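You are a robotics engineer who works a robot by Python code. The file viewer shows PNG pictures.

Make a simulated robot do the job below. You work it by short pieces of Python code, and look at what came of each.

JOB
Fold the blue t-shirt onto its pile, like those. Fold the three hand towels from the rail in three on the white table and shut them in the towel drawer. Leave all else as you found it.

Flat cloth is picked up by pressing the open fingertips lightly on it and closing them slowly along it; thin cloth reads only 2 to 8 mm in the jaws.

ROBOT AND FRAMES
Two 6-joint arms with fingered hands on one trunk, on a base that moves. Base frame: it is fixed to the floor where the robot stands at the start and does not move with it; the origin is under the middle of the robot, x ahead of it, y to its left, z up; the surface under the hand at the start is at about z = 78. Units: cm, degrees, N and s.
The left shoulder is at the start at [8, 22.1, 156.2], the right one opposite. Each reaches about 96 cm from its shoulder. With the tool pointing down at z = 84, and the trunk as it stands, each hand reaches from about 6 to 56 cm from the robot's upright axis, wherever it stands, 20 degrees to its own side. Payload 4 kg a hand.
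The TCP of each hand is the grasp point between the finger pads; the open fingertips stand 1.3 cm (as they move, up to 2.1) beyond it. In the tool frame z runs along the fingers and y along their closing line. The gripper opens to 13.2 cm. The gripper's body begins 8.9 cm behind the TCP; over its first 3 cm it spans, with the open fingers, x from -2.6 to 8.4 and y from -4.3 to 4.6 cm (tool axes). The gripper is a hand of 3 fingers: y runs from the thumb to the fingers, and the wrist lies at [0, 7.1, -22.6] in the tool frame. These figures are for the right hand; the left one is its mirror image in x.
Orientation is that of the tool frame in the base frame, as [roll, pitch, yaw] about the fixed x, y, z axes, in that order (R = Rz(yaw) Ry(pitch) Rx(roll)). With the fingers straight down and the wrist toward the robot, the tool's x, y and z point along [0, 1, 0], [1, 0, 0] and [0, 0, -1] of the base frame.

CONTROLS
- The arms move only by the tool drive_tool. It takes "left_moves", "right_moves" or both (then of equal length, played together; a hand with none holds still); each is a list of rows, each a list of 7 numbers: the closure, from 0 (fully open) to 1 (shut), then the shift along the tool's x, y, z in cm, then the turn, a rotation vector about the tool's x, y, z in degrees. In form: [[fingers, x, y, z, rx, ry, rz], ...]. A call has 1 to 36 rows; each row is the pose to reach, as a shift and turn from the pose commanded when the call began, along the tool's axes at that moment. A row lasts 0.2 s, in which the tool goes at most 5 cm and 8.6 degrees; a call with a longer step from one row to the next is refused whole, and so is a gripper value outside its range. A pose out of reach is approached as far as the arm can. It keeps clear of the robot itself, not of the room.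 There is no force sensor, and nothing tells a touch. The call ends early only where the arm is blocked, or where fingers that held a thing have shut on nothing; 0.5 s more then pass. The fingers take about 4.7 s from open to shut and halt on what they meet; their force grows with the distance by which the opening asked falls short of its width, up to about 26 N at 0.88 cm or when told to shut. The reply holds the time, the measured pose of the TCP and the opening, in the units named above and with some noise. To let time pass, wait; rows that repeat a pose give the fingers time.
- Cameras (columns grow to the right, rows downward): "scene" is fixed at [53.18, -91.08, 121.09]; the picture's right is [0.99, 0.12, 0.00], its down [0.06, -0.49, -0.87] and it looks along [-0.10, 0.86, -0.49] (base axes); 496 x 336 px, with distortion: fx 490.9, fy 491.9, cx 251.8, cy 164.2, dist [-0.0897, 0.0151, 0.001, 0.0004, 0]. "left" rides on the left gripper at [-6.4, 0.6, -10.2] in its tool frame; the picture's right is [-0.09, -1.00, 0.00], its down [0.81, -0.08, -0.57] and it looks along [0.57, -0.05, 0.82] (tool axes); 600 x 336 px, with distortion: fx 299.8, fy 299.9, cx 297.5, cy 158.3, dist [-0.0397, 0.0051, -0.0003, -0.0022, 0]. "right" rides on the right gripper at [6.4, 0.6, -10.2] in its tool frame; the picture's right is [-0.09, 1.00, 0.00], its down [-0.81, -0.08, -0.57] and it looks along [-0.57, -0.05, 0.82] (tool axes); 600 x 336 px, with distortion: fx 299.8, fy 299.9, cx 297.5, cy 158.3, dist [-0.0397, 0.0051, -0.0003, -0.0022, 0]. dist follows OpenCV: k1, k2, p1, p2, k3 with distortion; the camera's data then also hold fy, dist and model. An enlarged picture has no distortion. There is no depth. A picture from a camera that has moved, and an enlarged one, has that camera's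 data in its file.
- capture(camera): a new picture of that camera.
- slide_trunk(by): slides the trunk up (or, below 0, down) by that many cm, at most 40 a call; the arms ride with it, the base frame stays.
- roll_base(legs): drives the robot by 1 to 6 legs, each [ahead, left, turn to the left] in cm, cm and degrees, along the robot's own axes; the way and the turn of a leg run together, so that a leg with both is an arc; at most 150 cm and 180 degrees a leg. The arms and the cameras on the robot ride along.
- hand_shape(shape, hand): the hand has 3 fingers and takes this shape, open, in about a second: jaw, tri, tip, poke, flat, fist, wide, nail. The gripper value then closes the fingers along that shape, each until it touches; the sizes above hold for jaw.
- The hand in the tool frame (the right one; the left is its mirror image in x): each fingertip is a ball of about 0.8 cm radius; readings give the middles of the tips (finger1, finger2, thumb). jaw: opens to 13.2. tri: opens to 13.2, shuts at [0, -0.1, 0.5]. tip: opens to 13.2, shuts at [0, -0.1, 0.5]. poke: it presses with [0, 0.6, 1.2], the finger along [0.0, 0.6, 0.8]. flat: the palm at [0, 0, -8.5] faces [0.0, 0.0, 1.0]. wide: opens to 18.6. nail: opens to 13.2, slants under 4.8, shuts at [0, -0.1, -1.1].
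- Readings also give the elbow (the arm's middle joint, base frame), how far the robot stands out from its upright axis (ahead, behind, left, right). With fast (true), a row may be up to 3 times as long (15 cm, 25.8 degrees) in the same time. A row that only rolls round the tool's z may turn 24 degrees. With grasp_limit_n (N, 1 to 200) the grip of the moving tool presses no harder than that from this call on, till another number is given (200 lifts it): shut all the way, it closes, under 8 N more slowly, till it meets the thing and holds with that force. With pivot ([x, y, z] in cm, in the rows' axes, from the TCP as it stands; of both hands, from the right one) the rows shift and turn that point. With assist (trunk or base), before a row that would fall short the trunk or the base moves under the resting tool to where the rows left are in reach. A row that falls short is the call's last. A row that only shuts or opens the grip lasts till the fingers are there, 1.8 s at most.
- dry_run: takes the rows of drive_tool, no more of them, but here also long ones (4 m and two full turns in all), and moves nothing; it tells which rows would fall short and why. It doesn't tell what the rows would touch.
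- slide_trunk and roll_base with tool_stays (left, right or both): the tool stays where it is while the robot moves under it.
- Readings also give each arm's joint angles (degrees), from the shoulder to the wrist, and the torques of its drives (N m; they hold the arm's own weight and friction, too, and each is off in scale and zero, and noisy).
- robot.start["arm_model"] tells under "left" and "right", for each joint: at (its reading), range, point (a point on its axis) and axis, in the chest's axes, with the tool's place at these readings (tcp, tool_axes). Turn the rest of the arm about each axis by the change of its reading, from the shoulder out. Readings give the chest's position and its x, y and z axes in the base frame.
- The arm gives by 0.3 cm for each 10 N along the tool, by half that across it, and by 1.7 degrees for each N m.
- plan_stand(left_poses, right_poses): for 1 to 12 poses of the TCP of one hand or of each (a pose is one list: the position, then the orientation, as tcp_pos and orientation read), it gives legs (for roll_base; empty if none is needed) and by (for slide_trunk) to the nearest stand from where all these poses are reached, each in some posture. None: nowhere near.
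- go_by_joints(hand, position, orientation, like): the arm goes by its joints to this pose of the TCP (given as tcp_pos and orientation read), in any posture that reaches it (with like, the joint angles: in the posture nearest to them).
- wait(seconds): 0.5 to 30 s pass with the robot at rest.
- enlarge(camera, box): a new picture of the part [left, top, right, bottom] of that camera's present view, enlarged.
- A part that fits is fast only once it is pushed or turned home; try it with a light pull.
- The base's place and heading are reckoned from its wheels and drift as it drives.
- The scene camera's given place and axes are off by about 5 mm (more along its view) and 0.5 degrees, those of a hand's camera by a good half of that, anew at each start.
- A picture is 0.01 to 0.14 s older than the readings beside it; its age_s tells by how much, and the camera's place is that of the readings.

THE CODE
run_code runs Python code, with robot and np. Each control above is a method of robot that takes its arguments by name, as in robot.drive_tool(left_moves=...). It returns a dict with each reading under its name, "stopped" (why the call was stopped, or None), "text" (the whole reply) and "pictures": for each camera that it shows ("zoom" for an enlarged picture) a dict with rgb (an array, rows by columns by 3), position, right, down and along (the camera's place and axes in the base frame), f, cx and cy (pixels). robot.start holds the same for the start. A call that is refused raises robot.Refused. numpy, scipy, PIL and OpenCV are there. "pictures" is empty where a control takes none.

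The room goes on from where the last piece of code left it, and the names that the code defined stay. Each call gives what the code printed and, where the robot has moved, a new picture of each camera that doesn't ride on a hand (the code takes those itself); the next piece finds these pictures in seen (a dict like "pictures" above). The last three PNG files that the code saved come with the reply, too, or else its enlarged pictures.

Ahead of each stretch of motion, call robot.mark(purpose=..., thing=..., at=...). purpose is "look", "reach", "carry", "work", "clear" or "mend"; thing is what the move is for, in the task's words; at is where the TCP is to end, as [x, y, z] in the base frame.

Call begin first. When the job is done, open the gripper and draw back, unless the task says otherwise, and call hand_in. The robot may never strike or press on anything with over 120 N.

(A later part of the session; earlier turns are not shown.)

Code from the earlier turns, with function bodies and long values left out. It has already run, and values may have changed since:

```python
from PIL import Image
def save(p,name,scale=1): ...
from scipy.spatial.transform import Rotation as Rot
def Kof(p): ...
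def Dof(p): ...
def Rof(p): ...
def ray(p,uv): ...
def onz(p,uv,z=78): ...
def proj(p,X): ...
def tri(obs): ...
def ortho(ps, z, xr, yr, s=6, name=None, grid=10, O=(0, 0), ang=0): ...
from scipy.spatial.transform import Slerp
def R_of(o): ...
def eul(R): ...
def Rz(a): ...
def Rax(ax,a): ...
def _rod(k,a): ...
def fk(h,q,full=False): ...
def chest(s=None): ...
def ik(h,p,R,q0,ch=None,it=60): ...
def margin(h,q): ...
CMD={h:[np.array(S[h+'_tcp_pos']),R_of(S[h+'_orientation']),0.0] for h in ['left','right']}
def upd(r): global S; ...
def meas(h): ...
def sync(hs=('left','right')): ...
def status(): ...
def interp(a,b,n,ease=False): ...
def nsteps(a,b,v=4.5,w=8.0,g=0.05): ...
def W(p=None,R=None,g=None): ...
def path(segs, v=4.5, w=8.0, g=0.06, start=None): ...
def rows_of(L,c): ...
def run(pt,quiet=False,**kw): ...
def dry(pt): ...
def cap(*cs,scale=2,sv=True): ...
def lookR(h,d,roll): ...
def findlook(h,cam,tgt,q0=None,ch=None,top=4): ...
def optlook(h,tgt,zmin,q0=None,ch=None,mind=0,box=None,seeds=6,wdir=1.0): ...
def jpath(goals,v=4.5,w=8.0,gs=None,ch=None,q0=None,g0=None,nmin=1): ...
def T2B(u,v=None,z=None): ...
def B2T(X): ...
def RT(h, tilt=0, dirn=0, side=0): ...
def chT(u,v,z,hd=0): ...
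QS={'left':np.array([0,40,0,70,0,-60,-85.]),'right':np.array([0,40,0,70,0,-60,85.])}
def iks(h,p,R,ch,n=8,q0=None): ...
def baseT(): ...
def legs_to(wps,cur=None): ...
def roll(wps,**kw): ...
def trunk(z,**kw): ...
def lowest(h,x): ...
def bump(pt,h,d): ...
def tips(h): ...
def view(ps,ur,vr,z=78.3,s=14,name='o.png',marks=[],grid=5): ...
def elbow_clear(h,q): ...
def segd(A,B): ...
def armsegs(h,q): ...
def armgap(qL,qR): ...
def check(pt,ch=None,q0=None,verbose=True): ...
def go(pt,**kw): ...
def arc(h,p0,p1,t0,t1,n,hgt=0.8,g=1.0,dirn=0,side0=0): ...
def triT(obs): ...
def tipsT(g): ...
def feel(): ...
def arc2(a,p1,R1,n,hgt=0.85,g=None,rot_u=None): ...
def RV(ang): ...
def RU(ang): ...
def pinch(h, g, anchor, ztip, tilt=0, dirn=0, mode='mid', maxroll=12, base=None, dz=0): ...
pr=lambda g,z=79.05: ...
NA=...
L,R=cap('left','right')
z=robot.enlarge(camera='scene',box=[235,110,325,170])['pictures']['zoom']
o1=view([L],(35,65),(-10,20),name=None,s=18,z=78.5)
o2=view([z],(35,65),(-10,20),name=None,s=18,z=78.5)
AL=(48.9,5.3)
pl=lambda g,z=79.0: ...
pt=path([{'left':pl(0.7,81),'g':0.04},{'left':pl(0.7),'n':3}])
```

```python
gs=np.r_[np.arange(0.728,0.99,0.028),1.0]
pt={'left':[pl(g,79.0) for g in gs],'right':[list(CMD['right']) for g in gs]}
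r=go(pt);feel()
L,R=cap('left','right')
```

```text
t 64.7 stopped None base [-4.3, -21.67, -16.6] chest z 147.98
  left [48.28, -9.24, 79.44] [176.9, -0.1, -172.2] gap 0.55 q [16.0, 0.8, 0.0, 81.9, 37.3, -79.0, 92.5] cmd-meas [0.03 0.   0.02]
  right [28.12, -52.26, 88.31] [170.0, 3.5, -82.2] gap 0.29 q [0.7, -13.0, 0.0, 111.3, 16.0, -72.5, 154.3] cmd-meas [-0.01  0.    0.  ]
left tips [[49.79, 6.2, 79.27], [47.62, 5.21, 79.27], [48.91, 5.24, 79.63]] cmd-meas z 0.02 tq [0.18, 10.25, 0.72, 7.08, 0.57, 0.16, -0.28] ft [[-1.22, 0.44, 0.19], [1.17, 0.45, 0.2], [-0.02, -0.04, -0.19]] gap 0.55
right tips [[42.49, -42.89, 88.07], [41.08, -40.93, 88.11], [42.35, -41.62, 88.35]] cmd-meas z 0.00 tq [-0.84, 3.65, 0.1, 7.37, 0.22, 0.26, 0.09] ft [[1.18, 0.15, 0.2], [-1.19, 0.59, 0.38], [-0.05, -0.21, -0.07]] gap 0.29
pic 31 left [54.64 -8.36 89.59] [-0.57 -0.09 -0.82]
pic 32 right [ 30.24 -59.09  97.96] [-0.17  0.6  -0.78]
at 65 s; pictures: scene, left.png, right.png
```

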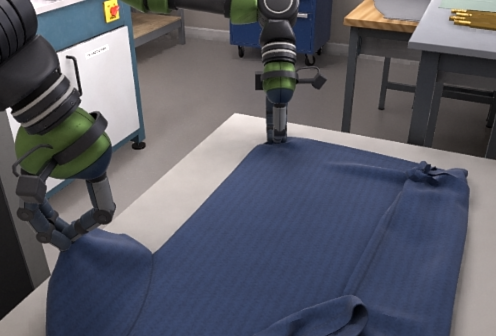

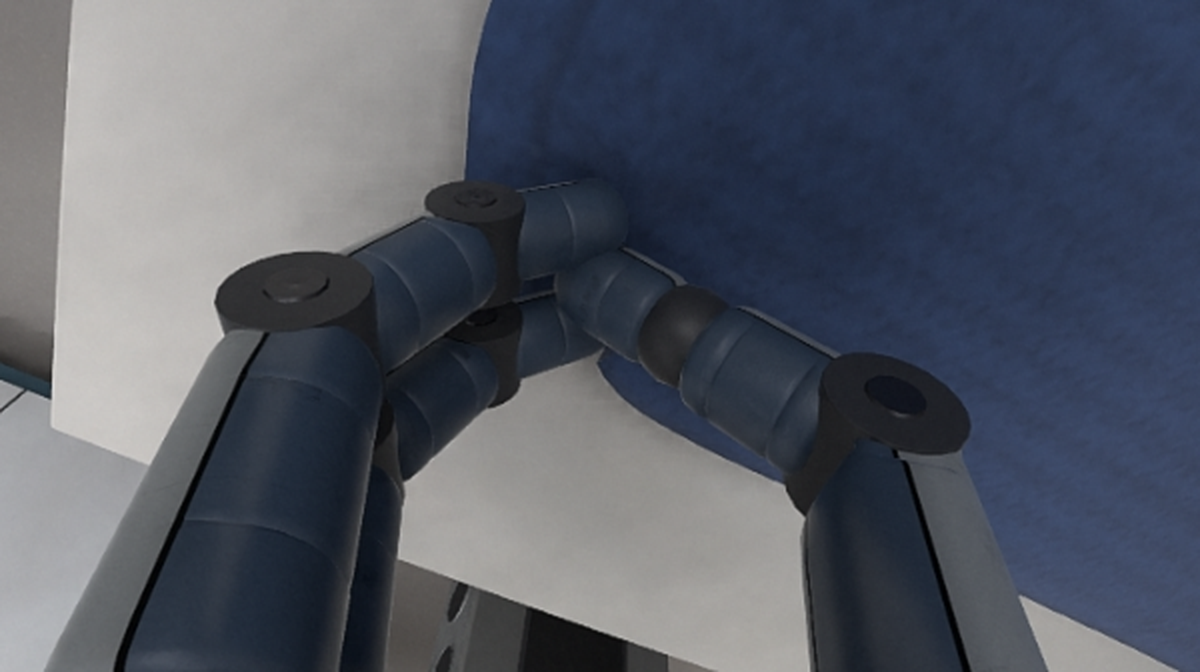

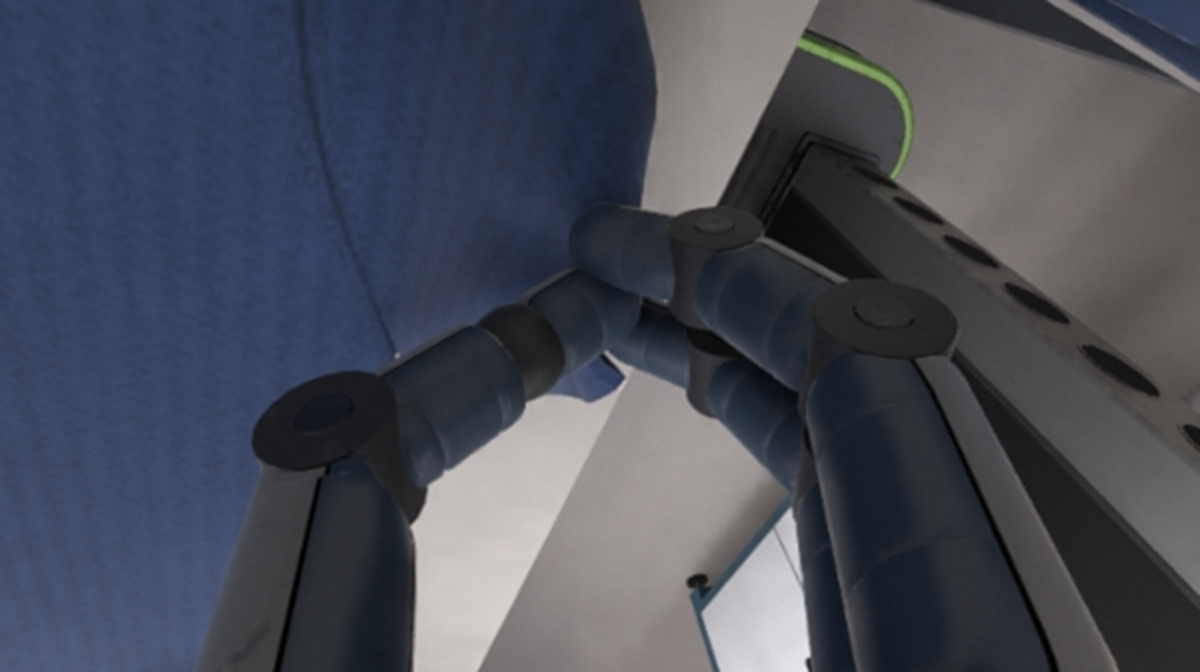

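```python
NL=arc2(CMD['left'],T2B(62.5,5.6,81.2),RV(-32)@RT('left',0,35),16,hgt=0.8)
robot.mark(purpose='work',thing='blue t-shirt (fold the near side in)',at=list(map(float,NA['right'][-1][0])))
pt={'left':NL[:8],'right':interp(CMD['right'],W(T2B(48,-41.8,91),NA['right'][8][1],1.0),8)};check(pt)
r=go(pt)
L,R=cap('left','right',sv=False)
Image.fromarray(np.hstack([L['rgb'],R['rgb']])).save('h.png')
```

```text
left rows 8 err 0.00 margin 25 maxstep 5 column 17.3 lowest joint z 104 end q [ 12.  19.   0.  68.  32. -90. 112.] bad []
right rows 8 err 0.01 margin 15 maxstep 2 column 14.4 lowest joint z 110 end q [  1.  -1.   0. 104.  16. -81. 157.] bad []
arm gap 32.2
STOPPED stopped in row 8 (left hand): the held thing left the tool; the commanded pose is now the measured one
t: 67.2
left_tcp_pos: [54.81, -11.05, 85.82]
left_orientation: [169.5, -13.4, -165.8]
left_finger_gap: 0.0
left_shape: jaw
left_fingertips: [[-1.21, 0.37, 0.55], [1.21, 0.27, 0.5], [0.02, -0.4, 0.31]]
left_joint angles: [12.1, 18.8, 0.0, 69.4, 32.1, -90.1, 111.9]
left_joint torques: [0.63, 16.33, 1.05, 7.35, 0.51, 0.12, -0.34]
left_elbow: [25.2, -4.2, 113.7]
right_tcp_pos: [33.62, -54.0, 91.06]
right_orientation: [166.1, 5.8, -82.5]
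right_finger_gap: 0.29
right_shape: jaw
right_fingertips: [[1.18, 0.15, 0.2], [-1.19, 0.59, 0.38], [-0.05, -0.21, -0.07]]
right_joint angles: [1.0, -1.2, 0.0, 104.6, 15.8, -81.6, 156.8]
right_joint torques: [-0.75, 8.18, 0.09, 7.27, 0.23, 0.25, 0.09]
right_elbow: [-0.3, -46.1, 110.4]
left joints allow a turn about the tool's z of: [60.0, -50.0]
right joints allow a turn about the tool's z of: [10.0, -70.0]
trunk travel left (down, up): [-73.2, 10.8]
robot x, y, heading: [-4.3, -21.67, -16.6]
stands out: [65.0, 29.0, 39.0, 29.0]
chest position: [-4.1, -21.77, 147.98]
chest axes: [[0.9575, -0.2886, -0.002], [0.2886, 0.9575, -0.0002], [0.002, -0.0004, 1.0]]
stopped in row 8 (left hand): the held thing left the tool; the commanded pose is now the measured one
pic 33 left [ 63.46 -10.23  94.14] [-0.75 -0.09 -0.66]
pic 34 right [ 36.48 -61.15 100.3 ] [-0.23  0.63 -0.74]
at 68 s; pictures: scene, h.png
```

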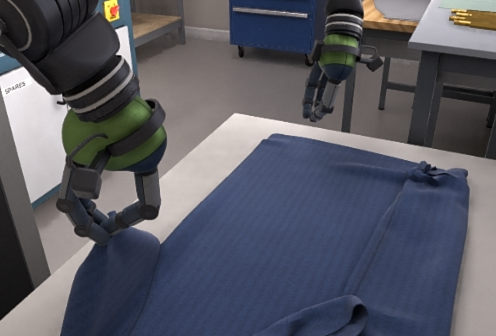

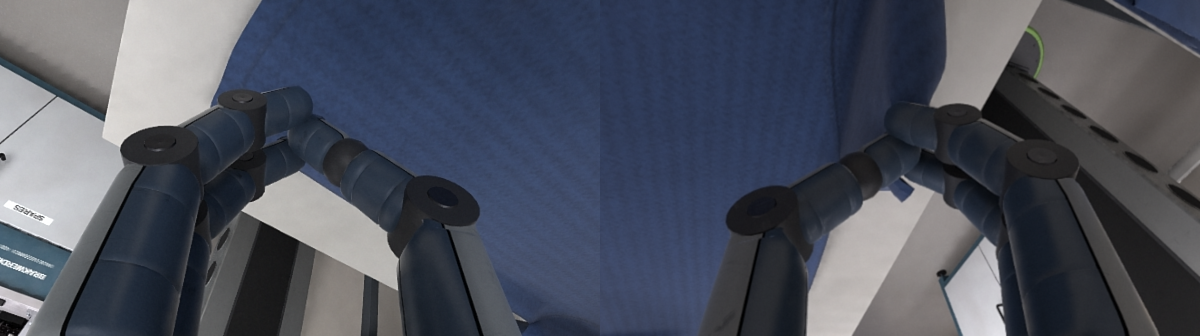

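```python
CMD['left'][2]=1.0;CMD['right'][2]=1.0
z=robot.enlarge(camera='scene',box=[225,110,325,177])['pictures']['zoom'];save(z,'z1.png',2)
o1=view([L],(35,65),(-10,20),name=None,s=18,z=78.5);o2=view([z],(35,65),(-10,20),name=None,s=18,z=78.5)
Image.fromarray(np.hstack([o1,o2])).save('o.png')
```

```text
at 70 s; pictures: z1.png, o.png
```

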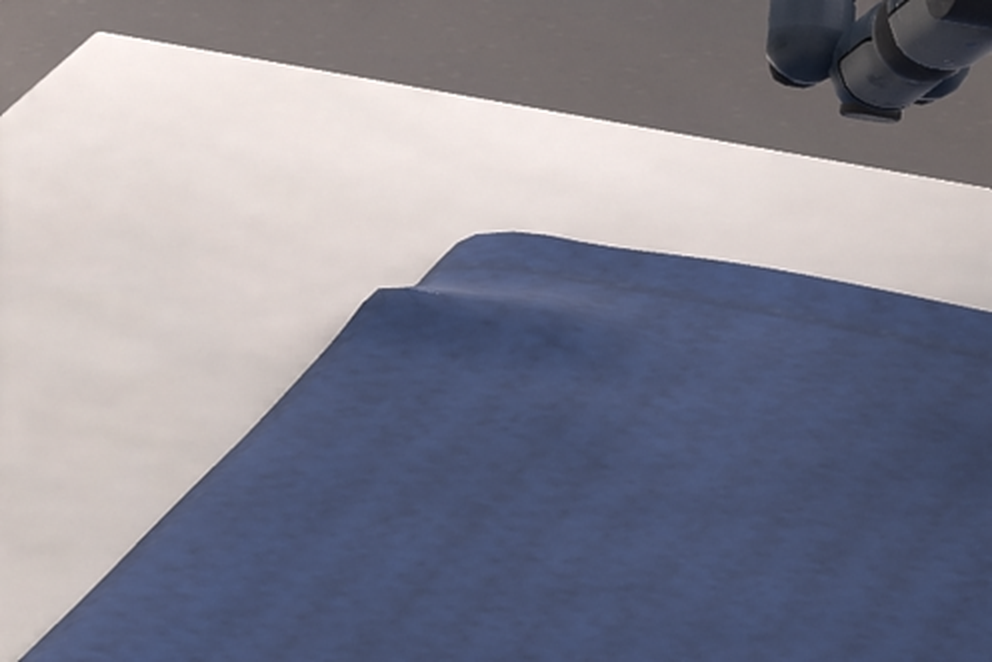

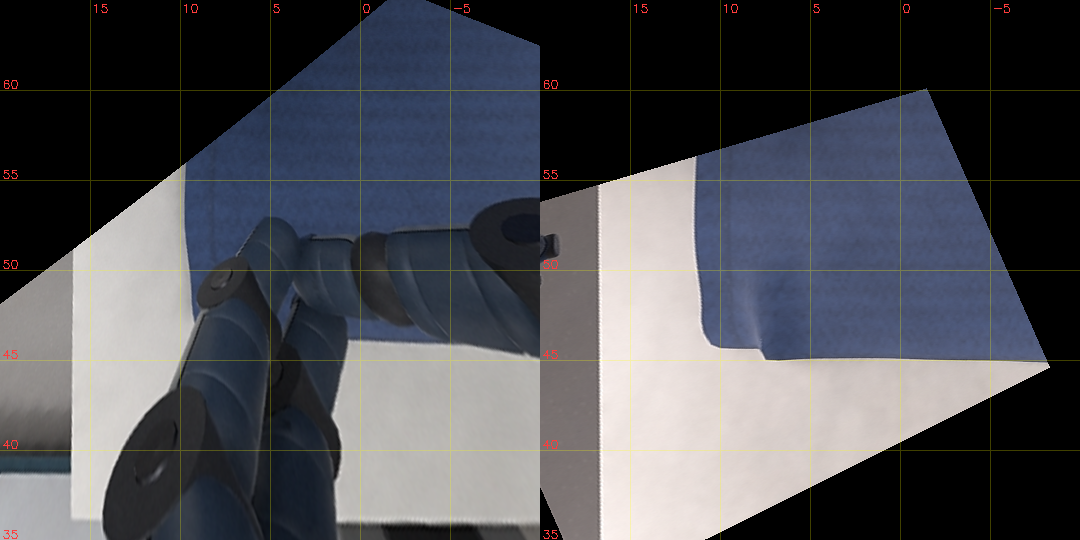

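```python
AL=(48.8,0.9)
pl=lambda g,z=79.0:pinch('left',g,AL,z,25,0,'thumb',maxroll=12)
robot.mark(purpose='mend',thing='blue t-shirt (near hem corner)',at=list(map(float,T2B(48.8,2,79.8))))
pt=path([{'left':pl(0.58,81),'g':0.042},{'left':pl(0.58),'n':3}]);pt['right']=[list(CMD['right']) for x in pt['left']];check(pt)
r=go(pt);feel()
```

```text
left rows 13 err 0.01 margin 26 maxstep 7 column 14.7 lowest joint z 101 end q [ 18.  -9.   0.  89.  42. -75.  52.] bad []
right rows 13 err 0.00 margin 16 maxstep 1 column 17.1 lowest joint z 110 end q [  1.  -1.   0. 104.  16. -82. 156.] bad []
arm gap 31.8
t 74.5 stopped None base [-4.3, -21.67, -16.6] chest z 147.98
  left [47.89, -9.93, 79.82] [175.0, 25.0, 161.0] gap 5.54 q [18.6, -9.6, 0.0, 89.7, 42.9, -75.8, 51.8] cmd-meas [-0.06  0.01 -0.18]
  right [33.72, -53.96, 91.07] [166.1, 5.8, -82.5] gap 0.29 q [0.9, -1.0, 0.0, 104.3, 15.8, -81.6, 156.9] cmd-meas [-0.1  -0.04 -0.01]
left tips [[49.97, 8.05, 80.13], [47.8, 8.17, 79.25], [48.9, 0.88, 79.14]] cmd-meas z -0.18 tq [-0.01, 4.81, 0.78, 5.71, 0.2, 0.05, -0.33] ft [[-1.17, 3.55, 0.52], [1.17, 3.61, 0.4], [-0.01, -3.67, 0.44]] gap 5.54
right tips [[48.33, -42.88, 90.79], [46.92, -40.92, 90.96], [48.2, -41.61, 91.09]] cmd-meas z -0.01 tq [-0.68, 8.41, -0.01, 7.23, 0.15, 0.18, 0.07] ft [[1.18, 0.15, 0.2], [-1.19, 0.59, 0.38], [-0.05, -0.21, -0.07]] gap 0.29
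at 75 s; pictures: scene
```

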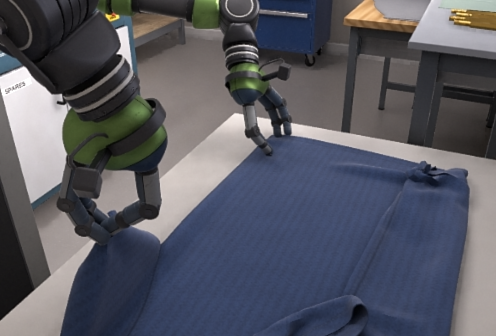

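```python
gs=np.r_[np.arange(0.608,0.99,0.028),1.0]
pt={'left':[pl(g,79.0-0.1*(g>0.85)) for g in gs],'right':[list(CMD['right']) for g in gs]}
r=go(pt);feel()
L,=cap('left')
z=robot.enlarge(camera='scene',box=[225,105,325,172])['pictures']['zoom'];save(z,'z1.png',2)
```

```text
t 78.4 stopped None base [-4.3, -21.67, -16.6] chest z 147.98
  left [46.98, -12.62, 79.71] [166.6, 24.3, 157.4] gap 0.94 q [8.0, -11.7, 0.0, 92.5, 34.4, -67.7, 60.7] cmd-meas [ 0.03 -0.   -0.06]
  right [33.69, -54.0, 91.12] [166.1, 5.8, -82.5] gap 0.29 q [0.9, -1.0, 0.0, 104.4, 15.8, -81.7, 156.9] cmd-meas [-0.07  0.   -0.06]
left tips [[49.93, 2.43, 80.15], [47.63, 2.69, 79.16], [48.6, 1.07, 79.59]] cmd-meas z -0.06 tq [-0.53, 5.03, 1.55, 6.09, 0.41, 0.13, -0.17] ft [[-1.3, 0.84, 0.31], [1.21, 0.88, 0.27], [0.01, -0.61, -0.02]] gap 0.94
right tips [[48.31, -42.92, 90.84], [46.9, -40.97, 91.01], [48.19, -41.66, 91.14]] cmd-meas z -0.06 tq [-0.21, 7.39, -0.02, 7.09, 0.22, 0.24, 0.11] ft [[1.18, 0.15, 0.2], [-1.19, 0.59, 0.38], [-0.05, -0.21, -0.07]] gap 0.29
pic 35 left [ 47.85 -14.98  91.49] [-0.12  0.2  -0.97]
at 79 s; pictures: scene, left.png, z1.png
```

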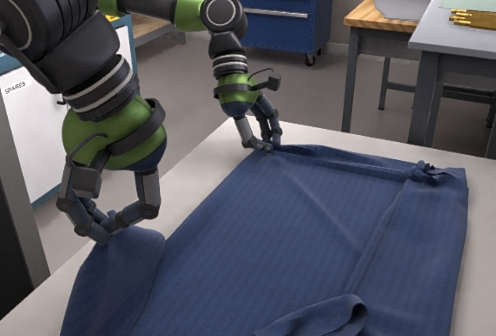

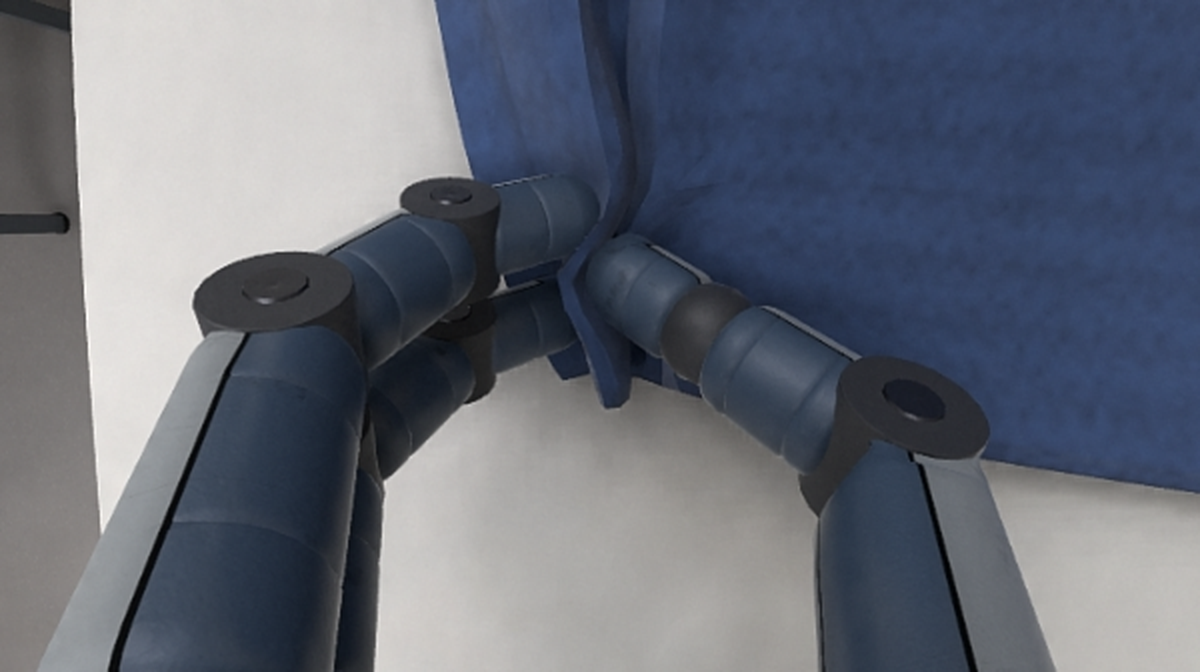

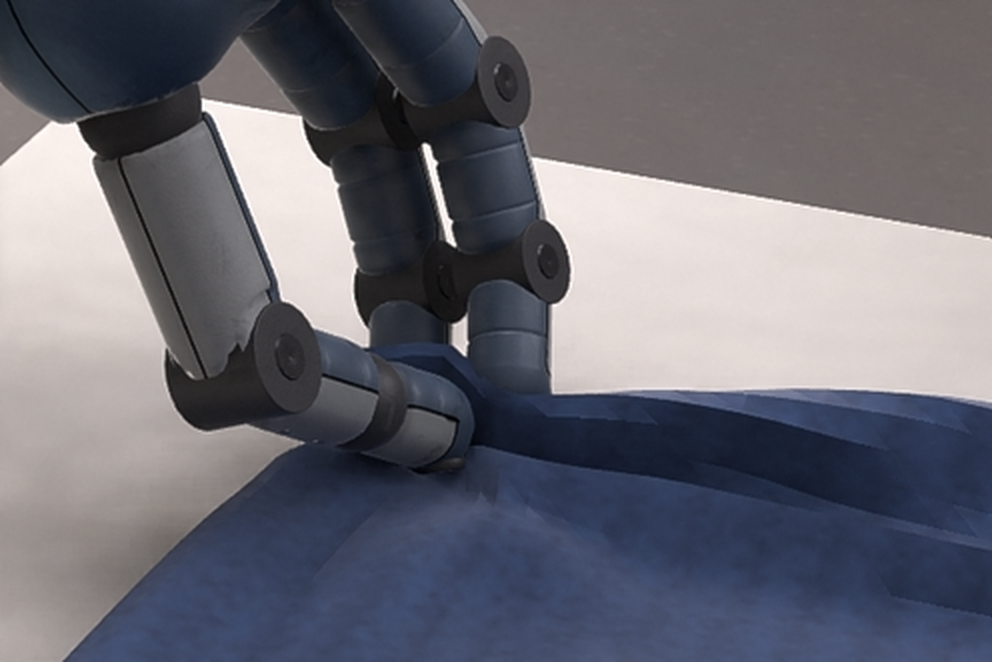

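```python
NL=arc2(CMD['left'],T2B(63.0,2.0,81.3),RT('left',-28,10),16,hgt=0.8)
robot.mark(purpose='work',thing='blue t-shirt (fold the near side in)',at=list(map(float,T2B(70.6,-42,82))))
pt={'left':NL[:8],'right':interp(CMD['right'],W(T2B(49.5,-42.2,91),NA['right'][10][1],1.0),8)};check(pt)
r=go(pt)
if r is not None and not r['stopped']:
    r=roll([(16,-21.9,0.4)],tool_stays='left')
L,R=cap('left','right',sv=False)
Image.fromarray(np.hstack([L['rgb'],R['rgb']])).save('h.png')
```

```text
left rows 8 err 0.00 margin 20 maxstep 5 column 15.1 lowest joint z 103 end q [  8.  13.   0.  78.  35. -95.  88.] bad []
right rows 8 err 0.01 margin 15 maxstep 1 column 17.1 lowest joint z 111 end q [  2.   3.   0.  99.  16. -83. 157.] bad []
arm gap 31.9
t 81.2 stopped None base [-4.3, -21.67, -16.6] chest z 147.98
  left [53.93, -14.62, 86.29] [175.1, -1.4, 166.8] gap 0.49 q [8.3, 12.7, 0.0, 79.0, 35.1, -95.2, 87.9] cmd-meas [-0.01  0.05 -0.07]
  right [35.06, -54.83, 91.04] [163.6, 6.9, -82.8] gap 0.29 q [1.4, 2.9, 0.0, 100.0, 15.8, -83.9, 156.9] cmd-meas [-0.06  0.   -0.04]
legs [[13.8, -0.0, 0.0]]
t 84.8 stopped None base [9.09, -25.55, -16.9] chest z 147.98
  left [53.65, -14.52, 86.26] [175.1, -1.3, 166.8] gap 0.49 q [11.9, -8.3, 0.0, 103.1, 35.1, -99.7, 86.7] cmd-meas [0. 0. 0.]
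  right [47.95, -58.73, 91.04] [163.6, 6.9, -82.8] gap 0.28 q [1.4, 3.0, 0.0, 99.8, 15.8, -83.8, 156.9] cmd-meas [0. 0. 0.]
baseT [ 16.16 -21.78   0.1 ]
pic 36 left [ 60.06 -16.34  96.28] [-0.57  0.15 -0.81]
pic 37 right [ 51.19 -65.99 100.06] [-0.26  0.64 -0.73]
at 85 s; pictures: scene, h.png
```

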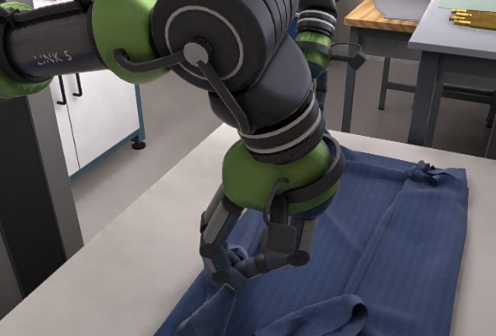

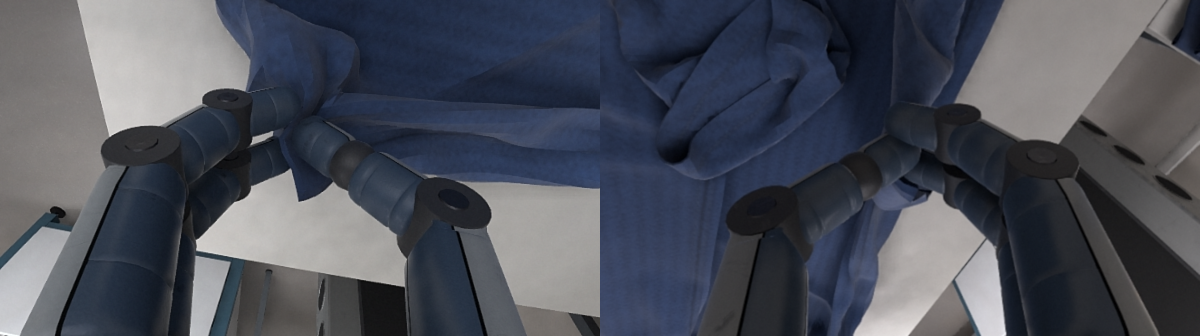

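```python
RE=RV(-38)@RT('right',0,-65)
pr_=interp(CMD['right'],W(T2B(68,-42.8,88),Slerp([0,1],Rot.from_matrix([CMD['right'][1],RE]))(0.55).as_matrix(),1.0),4)
pr_+=interp(pr_[-1],W(T2B(71,-42.8,83.3),RE,1.0),4)
pt={'left':NL[8:],'right':pr_};check(pt)
r=go(pt)
L,R=cap('left','right');Sx=cap('scene',sv=False)[0]
o1=view([Sx],(35,100),(-65,20),z=79.2,s=9,name=None)
o2=view([L,R],(35,100),(-65,20),z=79.2,s=9,name=None)
Image.fromarray(np.hstack([o1,o2])).save('o.png')
```

```text
left rows 8 err 0.01 margin 11 maxstep 9 column 17.3 lowest joint z 101 end q [ 12.  23.   0.  49.  39. -99.  95.] bad []
right rows 8 err 0.01 margin 15 maxstep 15 column 17.1 lowest joint z 105 end q [  2.  37.   0.  33.  17. -72. 153.] bad []
arm gap 32.2
t 87.3 stopped None base [9.08, -25.54, -16.9] chest z 147.98
  left [60.79, -16.49, 81.32] [179.9, -27.8, 173.3] gap 0.49 q [12.3, 22.2, 0.0, 51.5, 39.6, -100.1, 95.7] cmd-meas [ 0.04 -0.02 -0.02]
  right [55.39, -61.67, 83.26] [144.7, 15.2, -86.8] gap 0.28 q [2.0, 35.1, 0.0, 36.6, 16.5, -73.5, 153.6] cmd-meas [-0.01 -0.02  0.04]
pic 38 left [ 71.23 -17.19  87.29] [-0.89  0.05 -0.45]
pic 39 right [ 61.27 -69.88  89.83] [-0.47  0.71 -0.52]
pic 40 scene [ 53.18 -91.08 121.09] [-0.1   0.86 -0.49]
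at 87 s; pictures: scene, left.png, right.png, o.png
```

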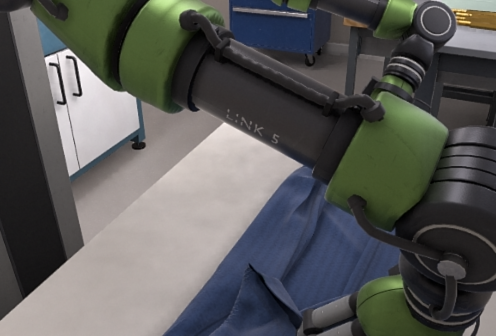

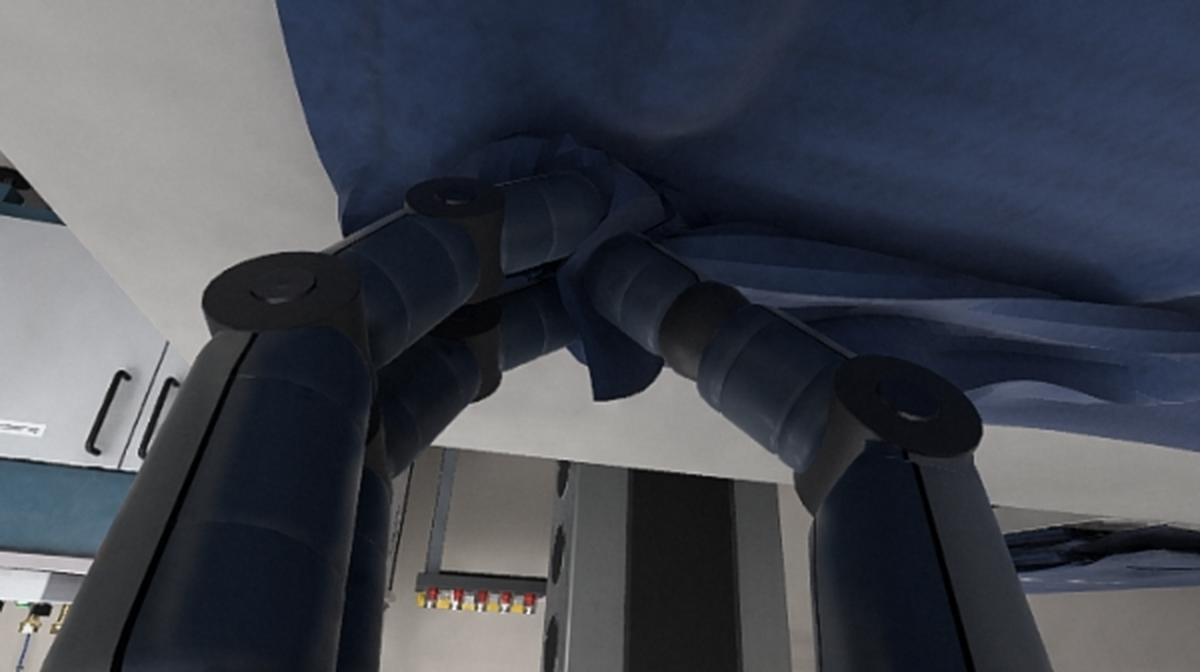

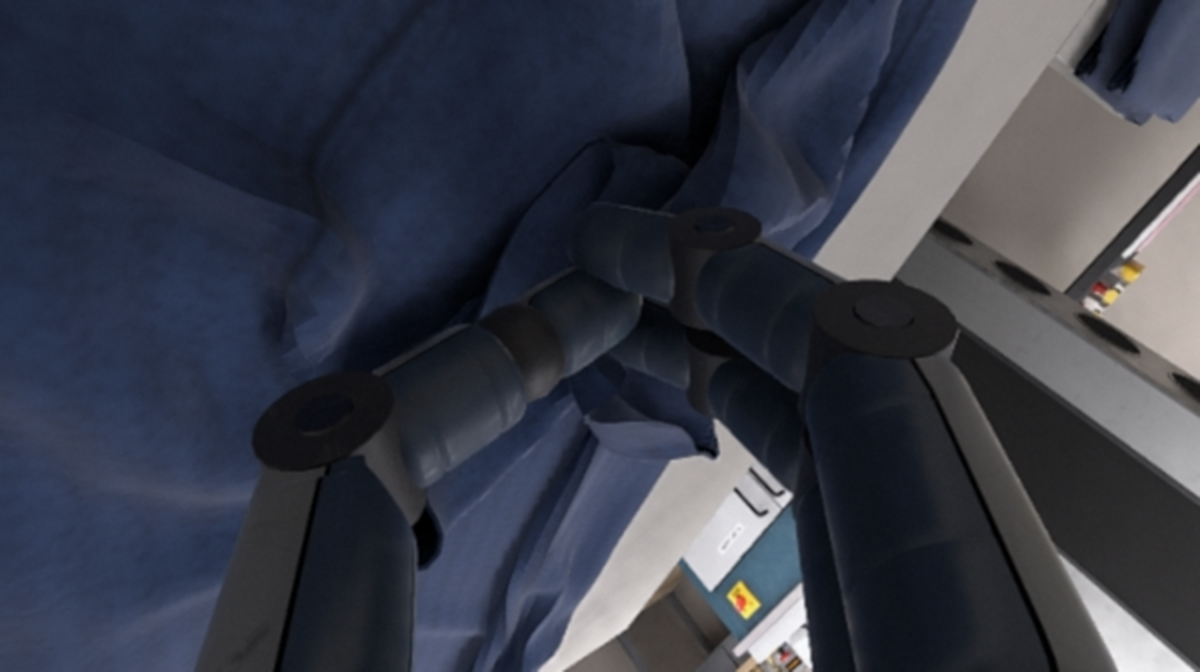

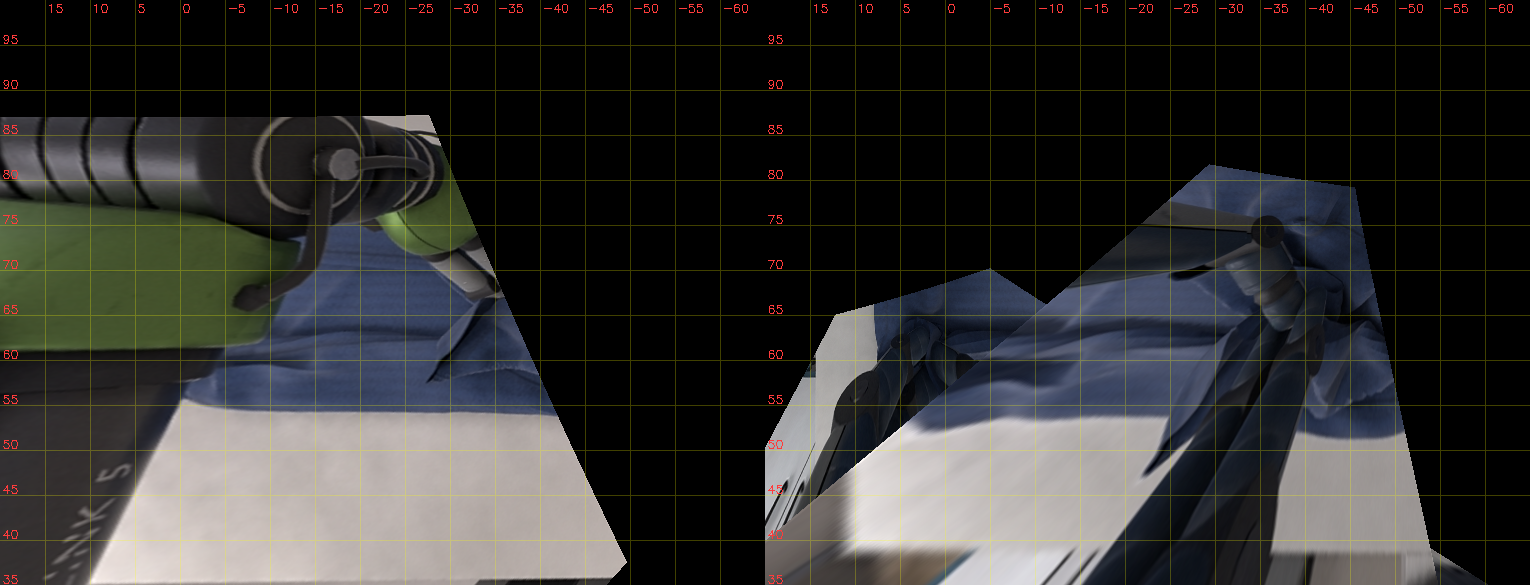

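```python
pt=path([{'left':W(T2B(64.5,2.8,81.3)),'right':W(T2B(75,-42.3,83.3),RV(-28)@RT('right',0,-65)),'n':5}]);check(pt)
r=go(pt)
L,R=cap('left','right',sv=False);Sx=cap('scene',sv=False)[0]
o1=view([Sx],(35,100),(-65,20),z=79.2,s=9,name=None)
o2=view([L,R],(35,100),(-65,20),z=79.2,s=9,name=None)
Image.fromarray(np.hstack([o1,o2])).save('o.png');Image.fromarray(np.hstack([L['rgb'],R['rgb']])).save('h.png')
```

```text
left rows 5 err 0.01 margin 16 maxstep 3 column 17.3 lowest joint z 101 end q [ 13.  27.   0.  43.  39. -98.  93.] bad []
right rows 5 err 0.02 margin 19 maxstep 2 column 17.1 lowest joint z 105 end q [  2.  35.   0.  39.  18. -66. 151.] bad []
arm gap 32.2
t 89.4 stopped None base [9.08, -25.54, -16.9] chest z 147.98
  left [62.55, -16.15, 81.26] [180.0, -27.9, 173.2] gap 0.49 q [12.8, 26.1, 0.0, 45.2, 39.1, -98.6, 93.7] cmd-meas [-0.05 -0.03  0.04]
  right [59.41, -62.41, 83.24] [154.3, 11.4, -84.5] gap 0.28 q [1.5, 33.5, 0.0, 41.7, 17.3, -67.0, 152.0] cmd-meas [-0.05  0.03  0.06]
pic 41 left [ 72.96 -16.85  87.25] [-0.89  0.05 -0.45]
pic 42 right [ 64.01 -70.21  91.16] [-0.37  0.68 -0.63]
pic 43 scene [ 53.18 -91.08 121.09] [-0.1   0.86 -0.49]
at 90 s; pictures: scene, o.png, h.png
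```

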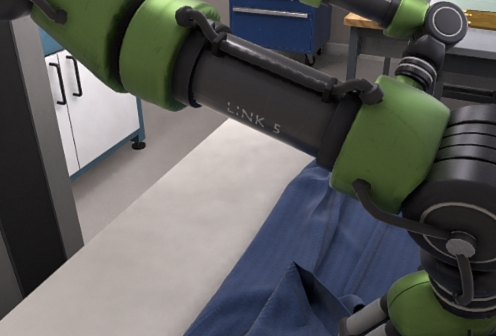

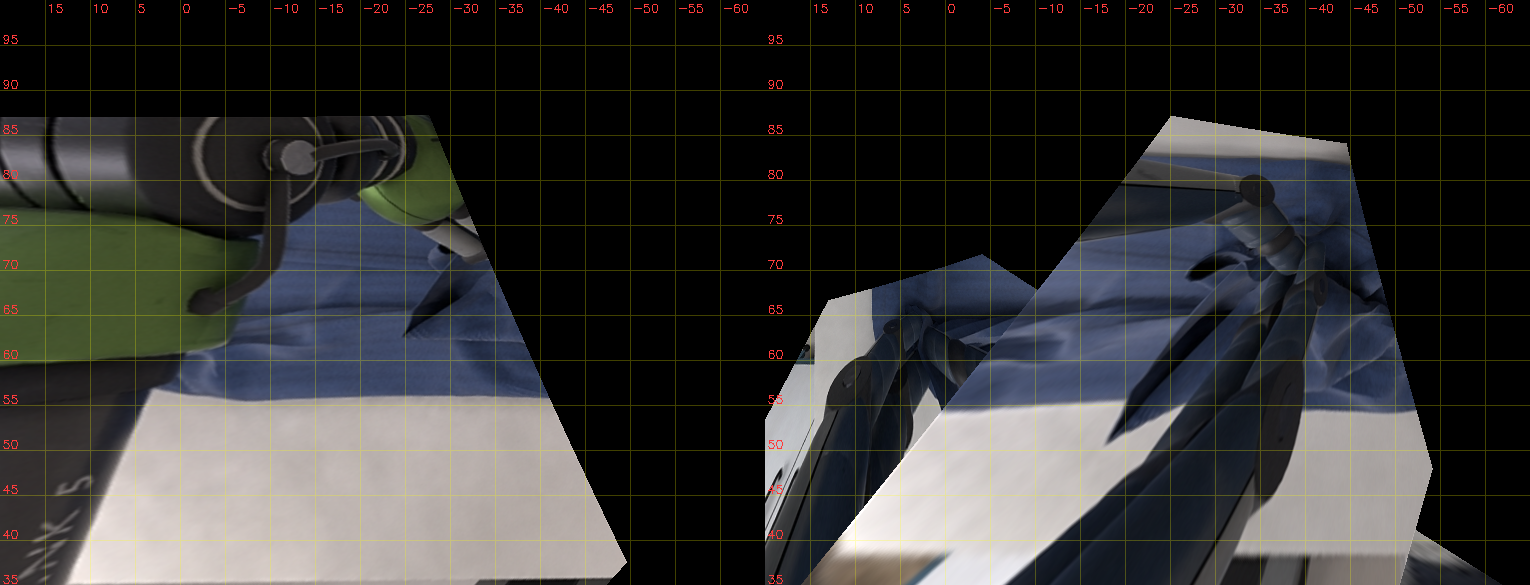

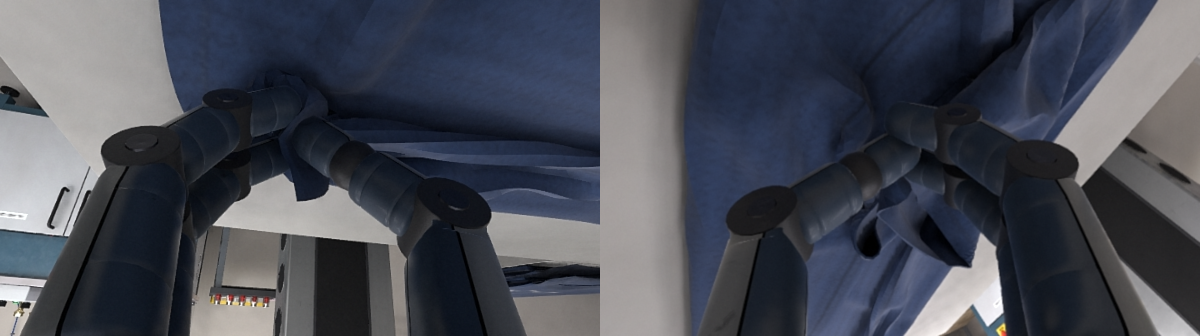

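```python
robot.mark(purpose='clear',thing='blue t-shirt',at=list(map(float,T2B(72,-42,100))))
pt=path([{'left':W(T2B(66,5.2,81.0),RT('left',-20,10),0.58),'right':W(T2B(79,-41,82.6),RV(-18)@RT('right',0,-65),0.66),'n':10},
         {'left':W(T2B(67.5,5.2,85),RT('left',-10,8)),'right':W(T2B(80.5,-41,86),RV(-8)@RT('right',0,-60)),'n':3},
         {'left':W(T2B(68,2,102),RT('left',32,0)),'right':W(T2B(70,-44,102),RT('right',30,-15))}]);check(pt)
r=go(pt)
L,R=cap('left','right');Sx=cap('scene',sv=False)[0]
o1=view([Sx],(45,95),(-65,20),z=79.2,s=9,name=None)
o2=view([R,L],(45,95),(-65,20),z=79.2,s=9,name=None)
Image.fromarray(np.hstack([o1,o2])).save('o.png')
```

```text
left rows 21 err 0.01 margin 15 maxstep 9 column 17.3 lowest joint z 101 end q [ 15.  -4.   0. 119.  47. -94.  75.] bad []
right rows 21 err 0.01 margin 21 maxstep 12 column 17.1 lowest joint z 106 end q [  7.  -4.   0. 119.  36. -82.  93.] bad []
arm gap 32.2
t 95.8 stopped None base [9.08, -25.54, -16.9] chest z 147.98
  left [65.68, -17.99, 102.0] [-179.8, 31.8, 163.2] gap 5.5 q [15.3, -4.3, 0.0, 119.1, 47.0, -94.3, 75.4] cmd-meas [-0.07  0.02  0.  ]
  right [54.03, -62.52, 102.02] [-180.0, -29.8, -32.0] gap 4.34 q [6.8, -4.1, 0.0, 119.7, 35.9, -82.0, 93.2] cmd-meas [ 0.05 -0.02 -0.02]
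pic 44 left [ 65.95 -17.47 114.02] [-0.07 -0.04 -1.  ]
pic 45 right [ 54.14 -63.33 113.98] [-0.05  0.09 -0.99]
pic 46 scene [ 53.18 -91.08 121.09] [-0.1   0.86 -0.49]
at 96 s; pictures: scene, left.png, right.png, o.png
```

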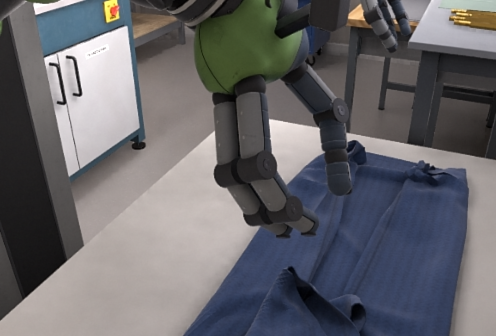

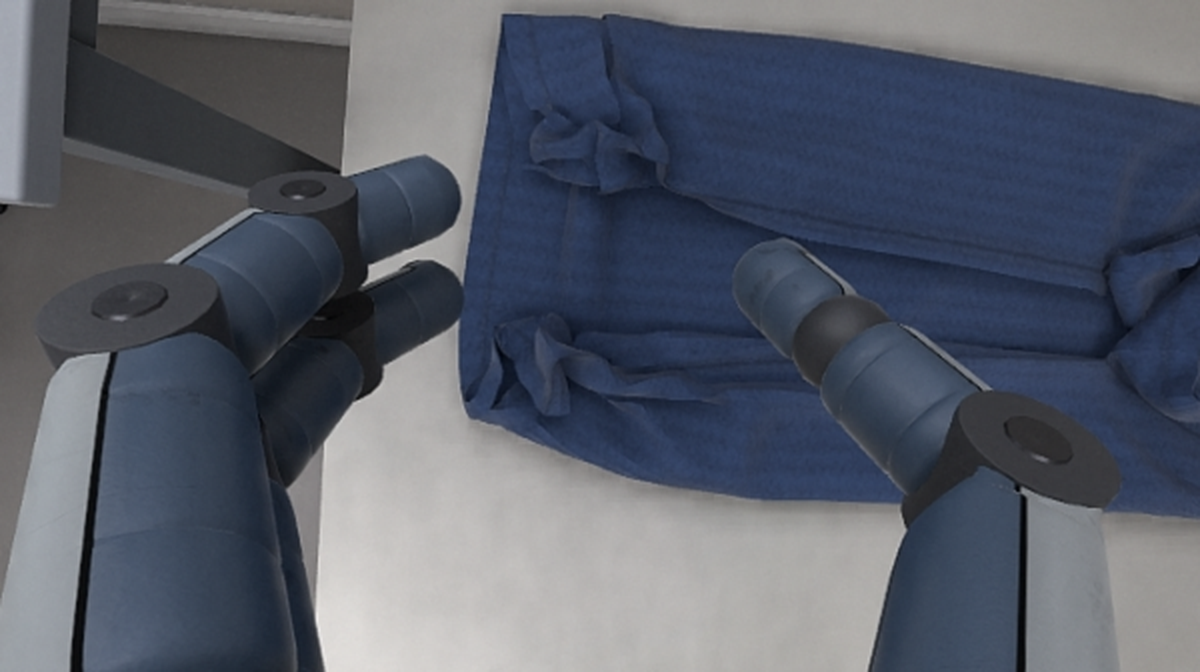

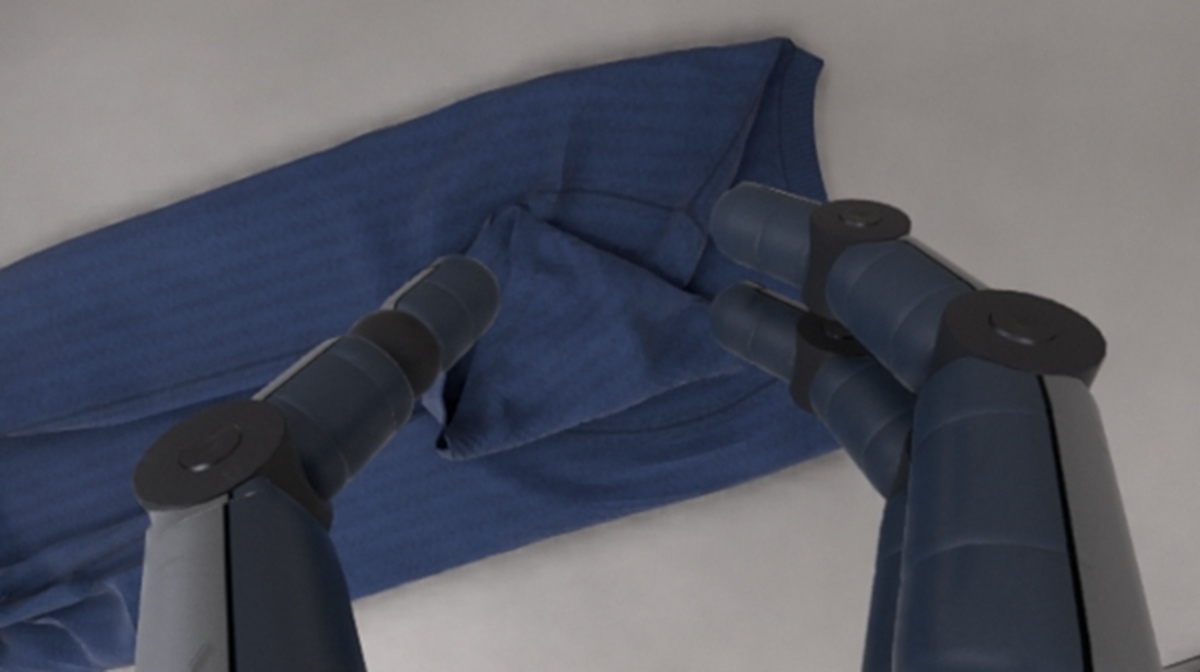

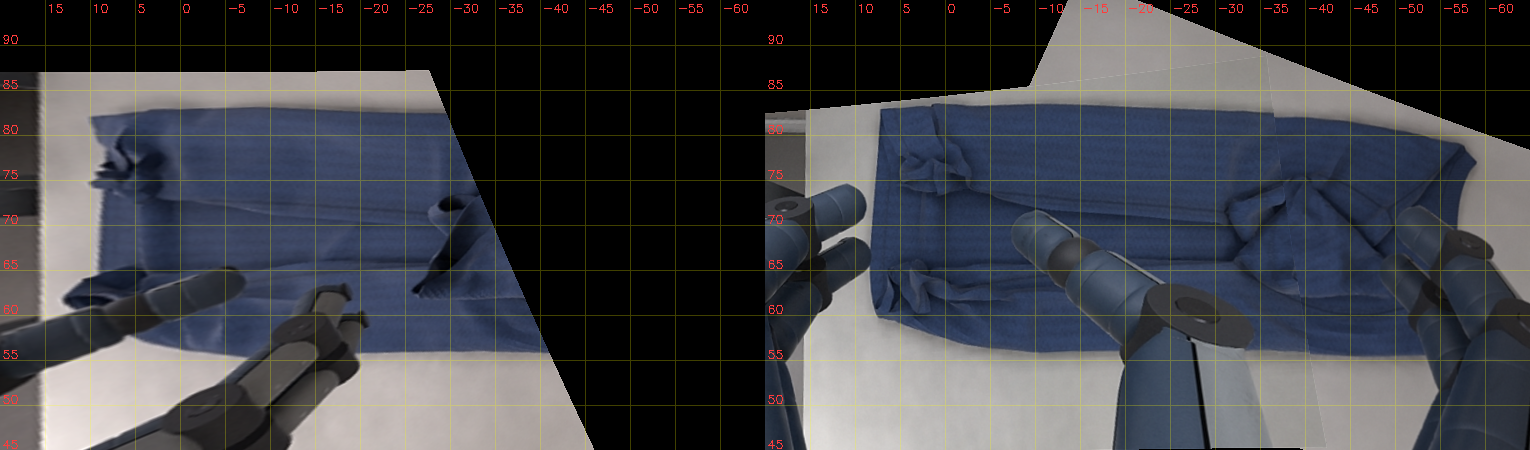

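```python
def pinch(h,g,anchor,ztip,tilt=0,dirn=0,mode='mid',maxroll=12,base=None,dz=0):
    tp=tipsT(g);best=None;B=RT(h,tilt,dirn) if base is None else base
    for s in np.arange(-maxroll,maxroll+0.01,0.1):
        ax=np.cross(B[:,1],[0,0,1.]);ax/=np.linalg.norm(ax)
        R=_rod(ax,np.radians(s))@B
        z=(tp@R.T)[:,2];e=abs(z[2]-min(z[:2])-dz)
        if best is None or e<best[0]:best=(e,R)
    R=best[1];w=tp@R.T
    a={'thumb':w[2],'fingers':w[:2].mean(0),'mid':(w[2]+w[:2].mean(0))/2}[mode]
    p=T2B(anchor[0],anchor[1],0)-a;p[2]=ztip-w[:,2].min()
    return [p,R,g]
for su,sv in [(16.2,-21.8),(22,-20)]:
  for tl,tr,dr in [(15,25,15),(15,30,25),(12,35,20),(15,20,30)]:
    ch=chT(su,sv,148)
    a=pinch('left',0.58,(80.6,-1.2),79.4,tl,0,'thumb');b=pinch('right',0.58,(60.8,-0.8),79.4,tr,dr,'fingers')
    qa,ea=ik('left',a[0],a[1],QS['left'],ch,100);qb,eb=ik('right',b[0],b[1],[-40,10,0,70,20,-60,120],ch,100)
    a2=pinch('left',1,(80.6,-1.2),79.4,tl,0,'thumb');b2=pinch('right',1,(60.8,-0.8),79.4,tr,dr,'fingers')
    qa2,_=ik('left',a2[0],a2[1],qa,ch,100);qb2,_=ik('right',b2[0],b2[1],qb,ch,100)
    print(su,tl,tr,dr,qa.round(0),'%.2f'%ea,qb.round(0),'%.2f'%eb,'gap %.1f %.1f'%(armgap(qa,qb),armgap(qa2,qb2)))
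```

```text
16.2 15 25 15 [  9.  25.   0.  48.  41. -71.  62.] 0.02 [-55.  19.   0.  55.  24. -37. 106.] 0.01 gap 3.3 0.2
16.2 15 30 25 [  9.  25.   0.  48.  41. -71.  62.] 0.02 [-54.  16.   0.  59.  31. -38.  89.] 0.02 gap 5.5 2.4
16.2 12 35 20 [  9.  28.   0.  43.  41. -72.  63.] 0.00 [-57.  15.   0.  58.  23. -30.  97.] 0.00 gap 7.3 4.6
16.2 15 20 30 [  9.  25.   0.  48.  41. -71.  62.] 0.02 [-51.  20.   0.  54.  37. -50.  85.] 0.00 gap 3.5 -0.3
22 15 25 15 [  8.  13.   0.  66.  40. -75.  67.] 0.00 [-60.  11.   0.  67.  17. -38. 115.] 0.01 gap 1.9 -1.0
22 15 30 25 [  8.  13.   0.  66.  40. -75.  67.] 0.00 [-59.   7.   0.  70.  25. -38.  98.] 0.01 gap 4.2 1.5
22 12 35 20 [  8.  15.   0.  63.  39. -77.  68.] 0.00 [-62.   7.   0.  69.  15. -31. 108.] 0.00 gap 5.1 3.0
22 15 20 30 [  8.  13.   0.  66.  40. -75.  67.] 0.00 [-55.  11.   0.  68.  33. -51.  93.] 0.00 gap 2.5 -0.9
at 96 s; pictures: none, as the robot has not moved
```

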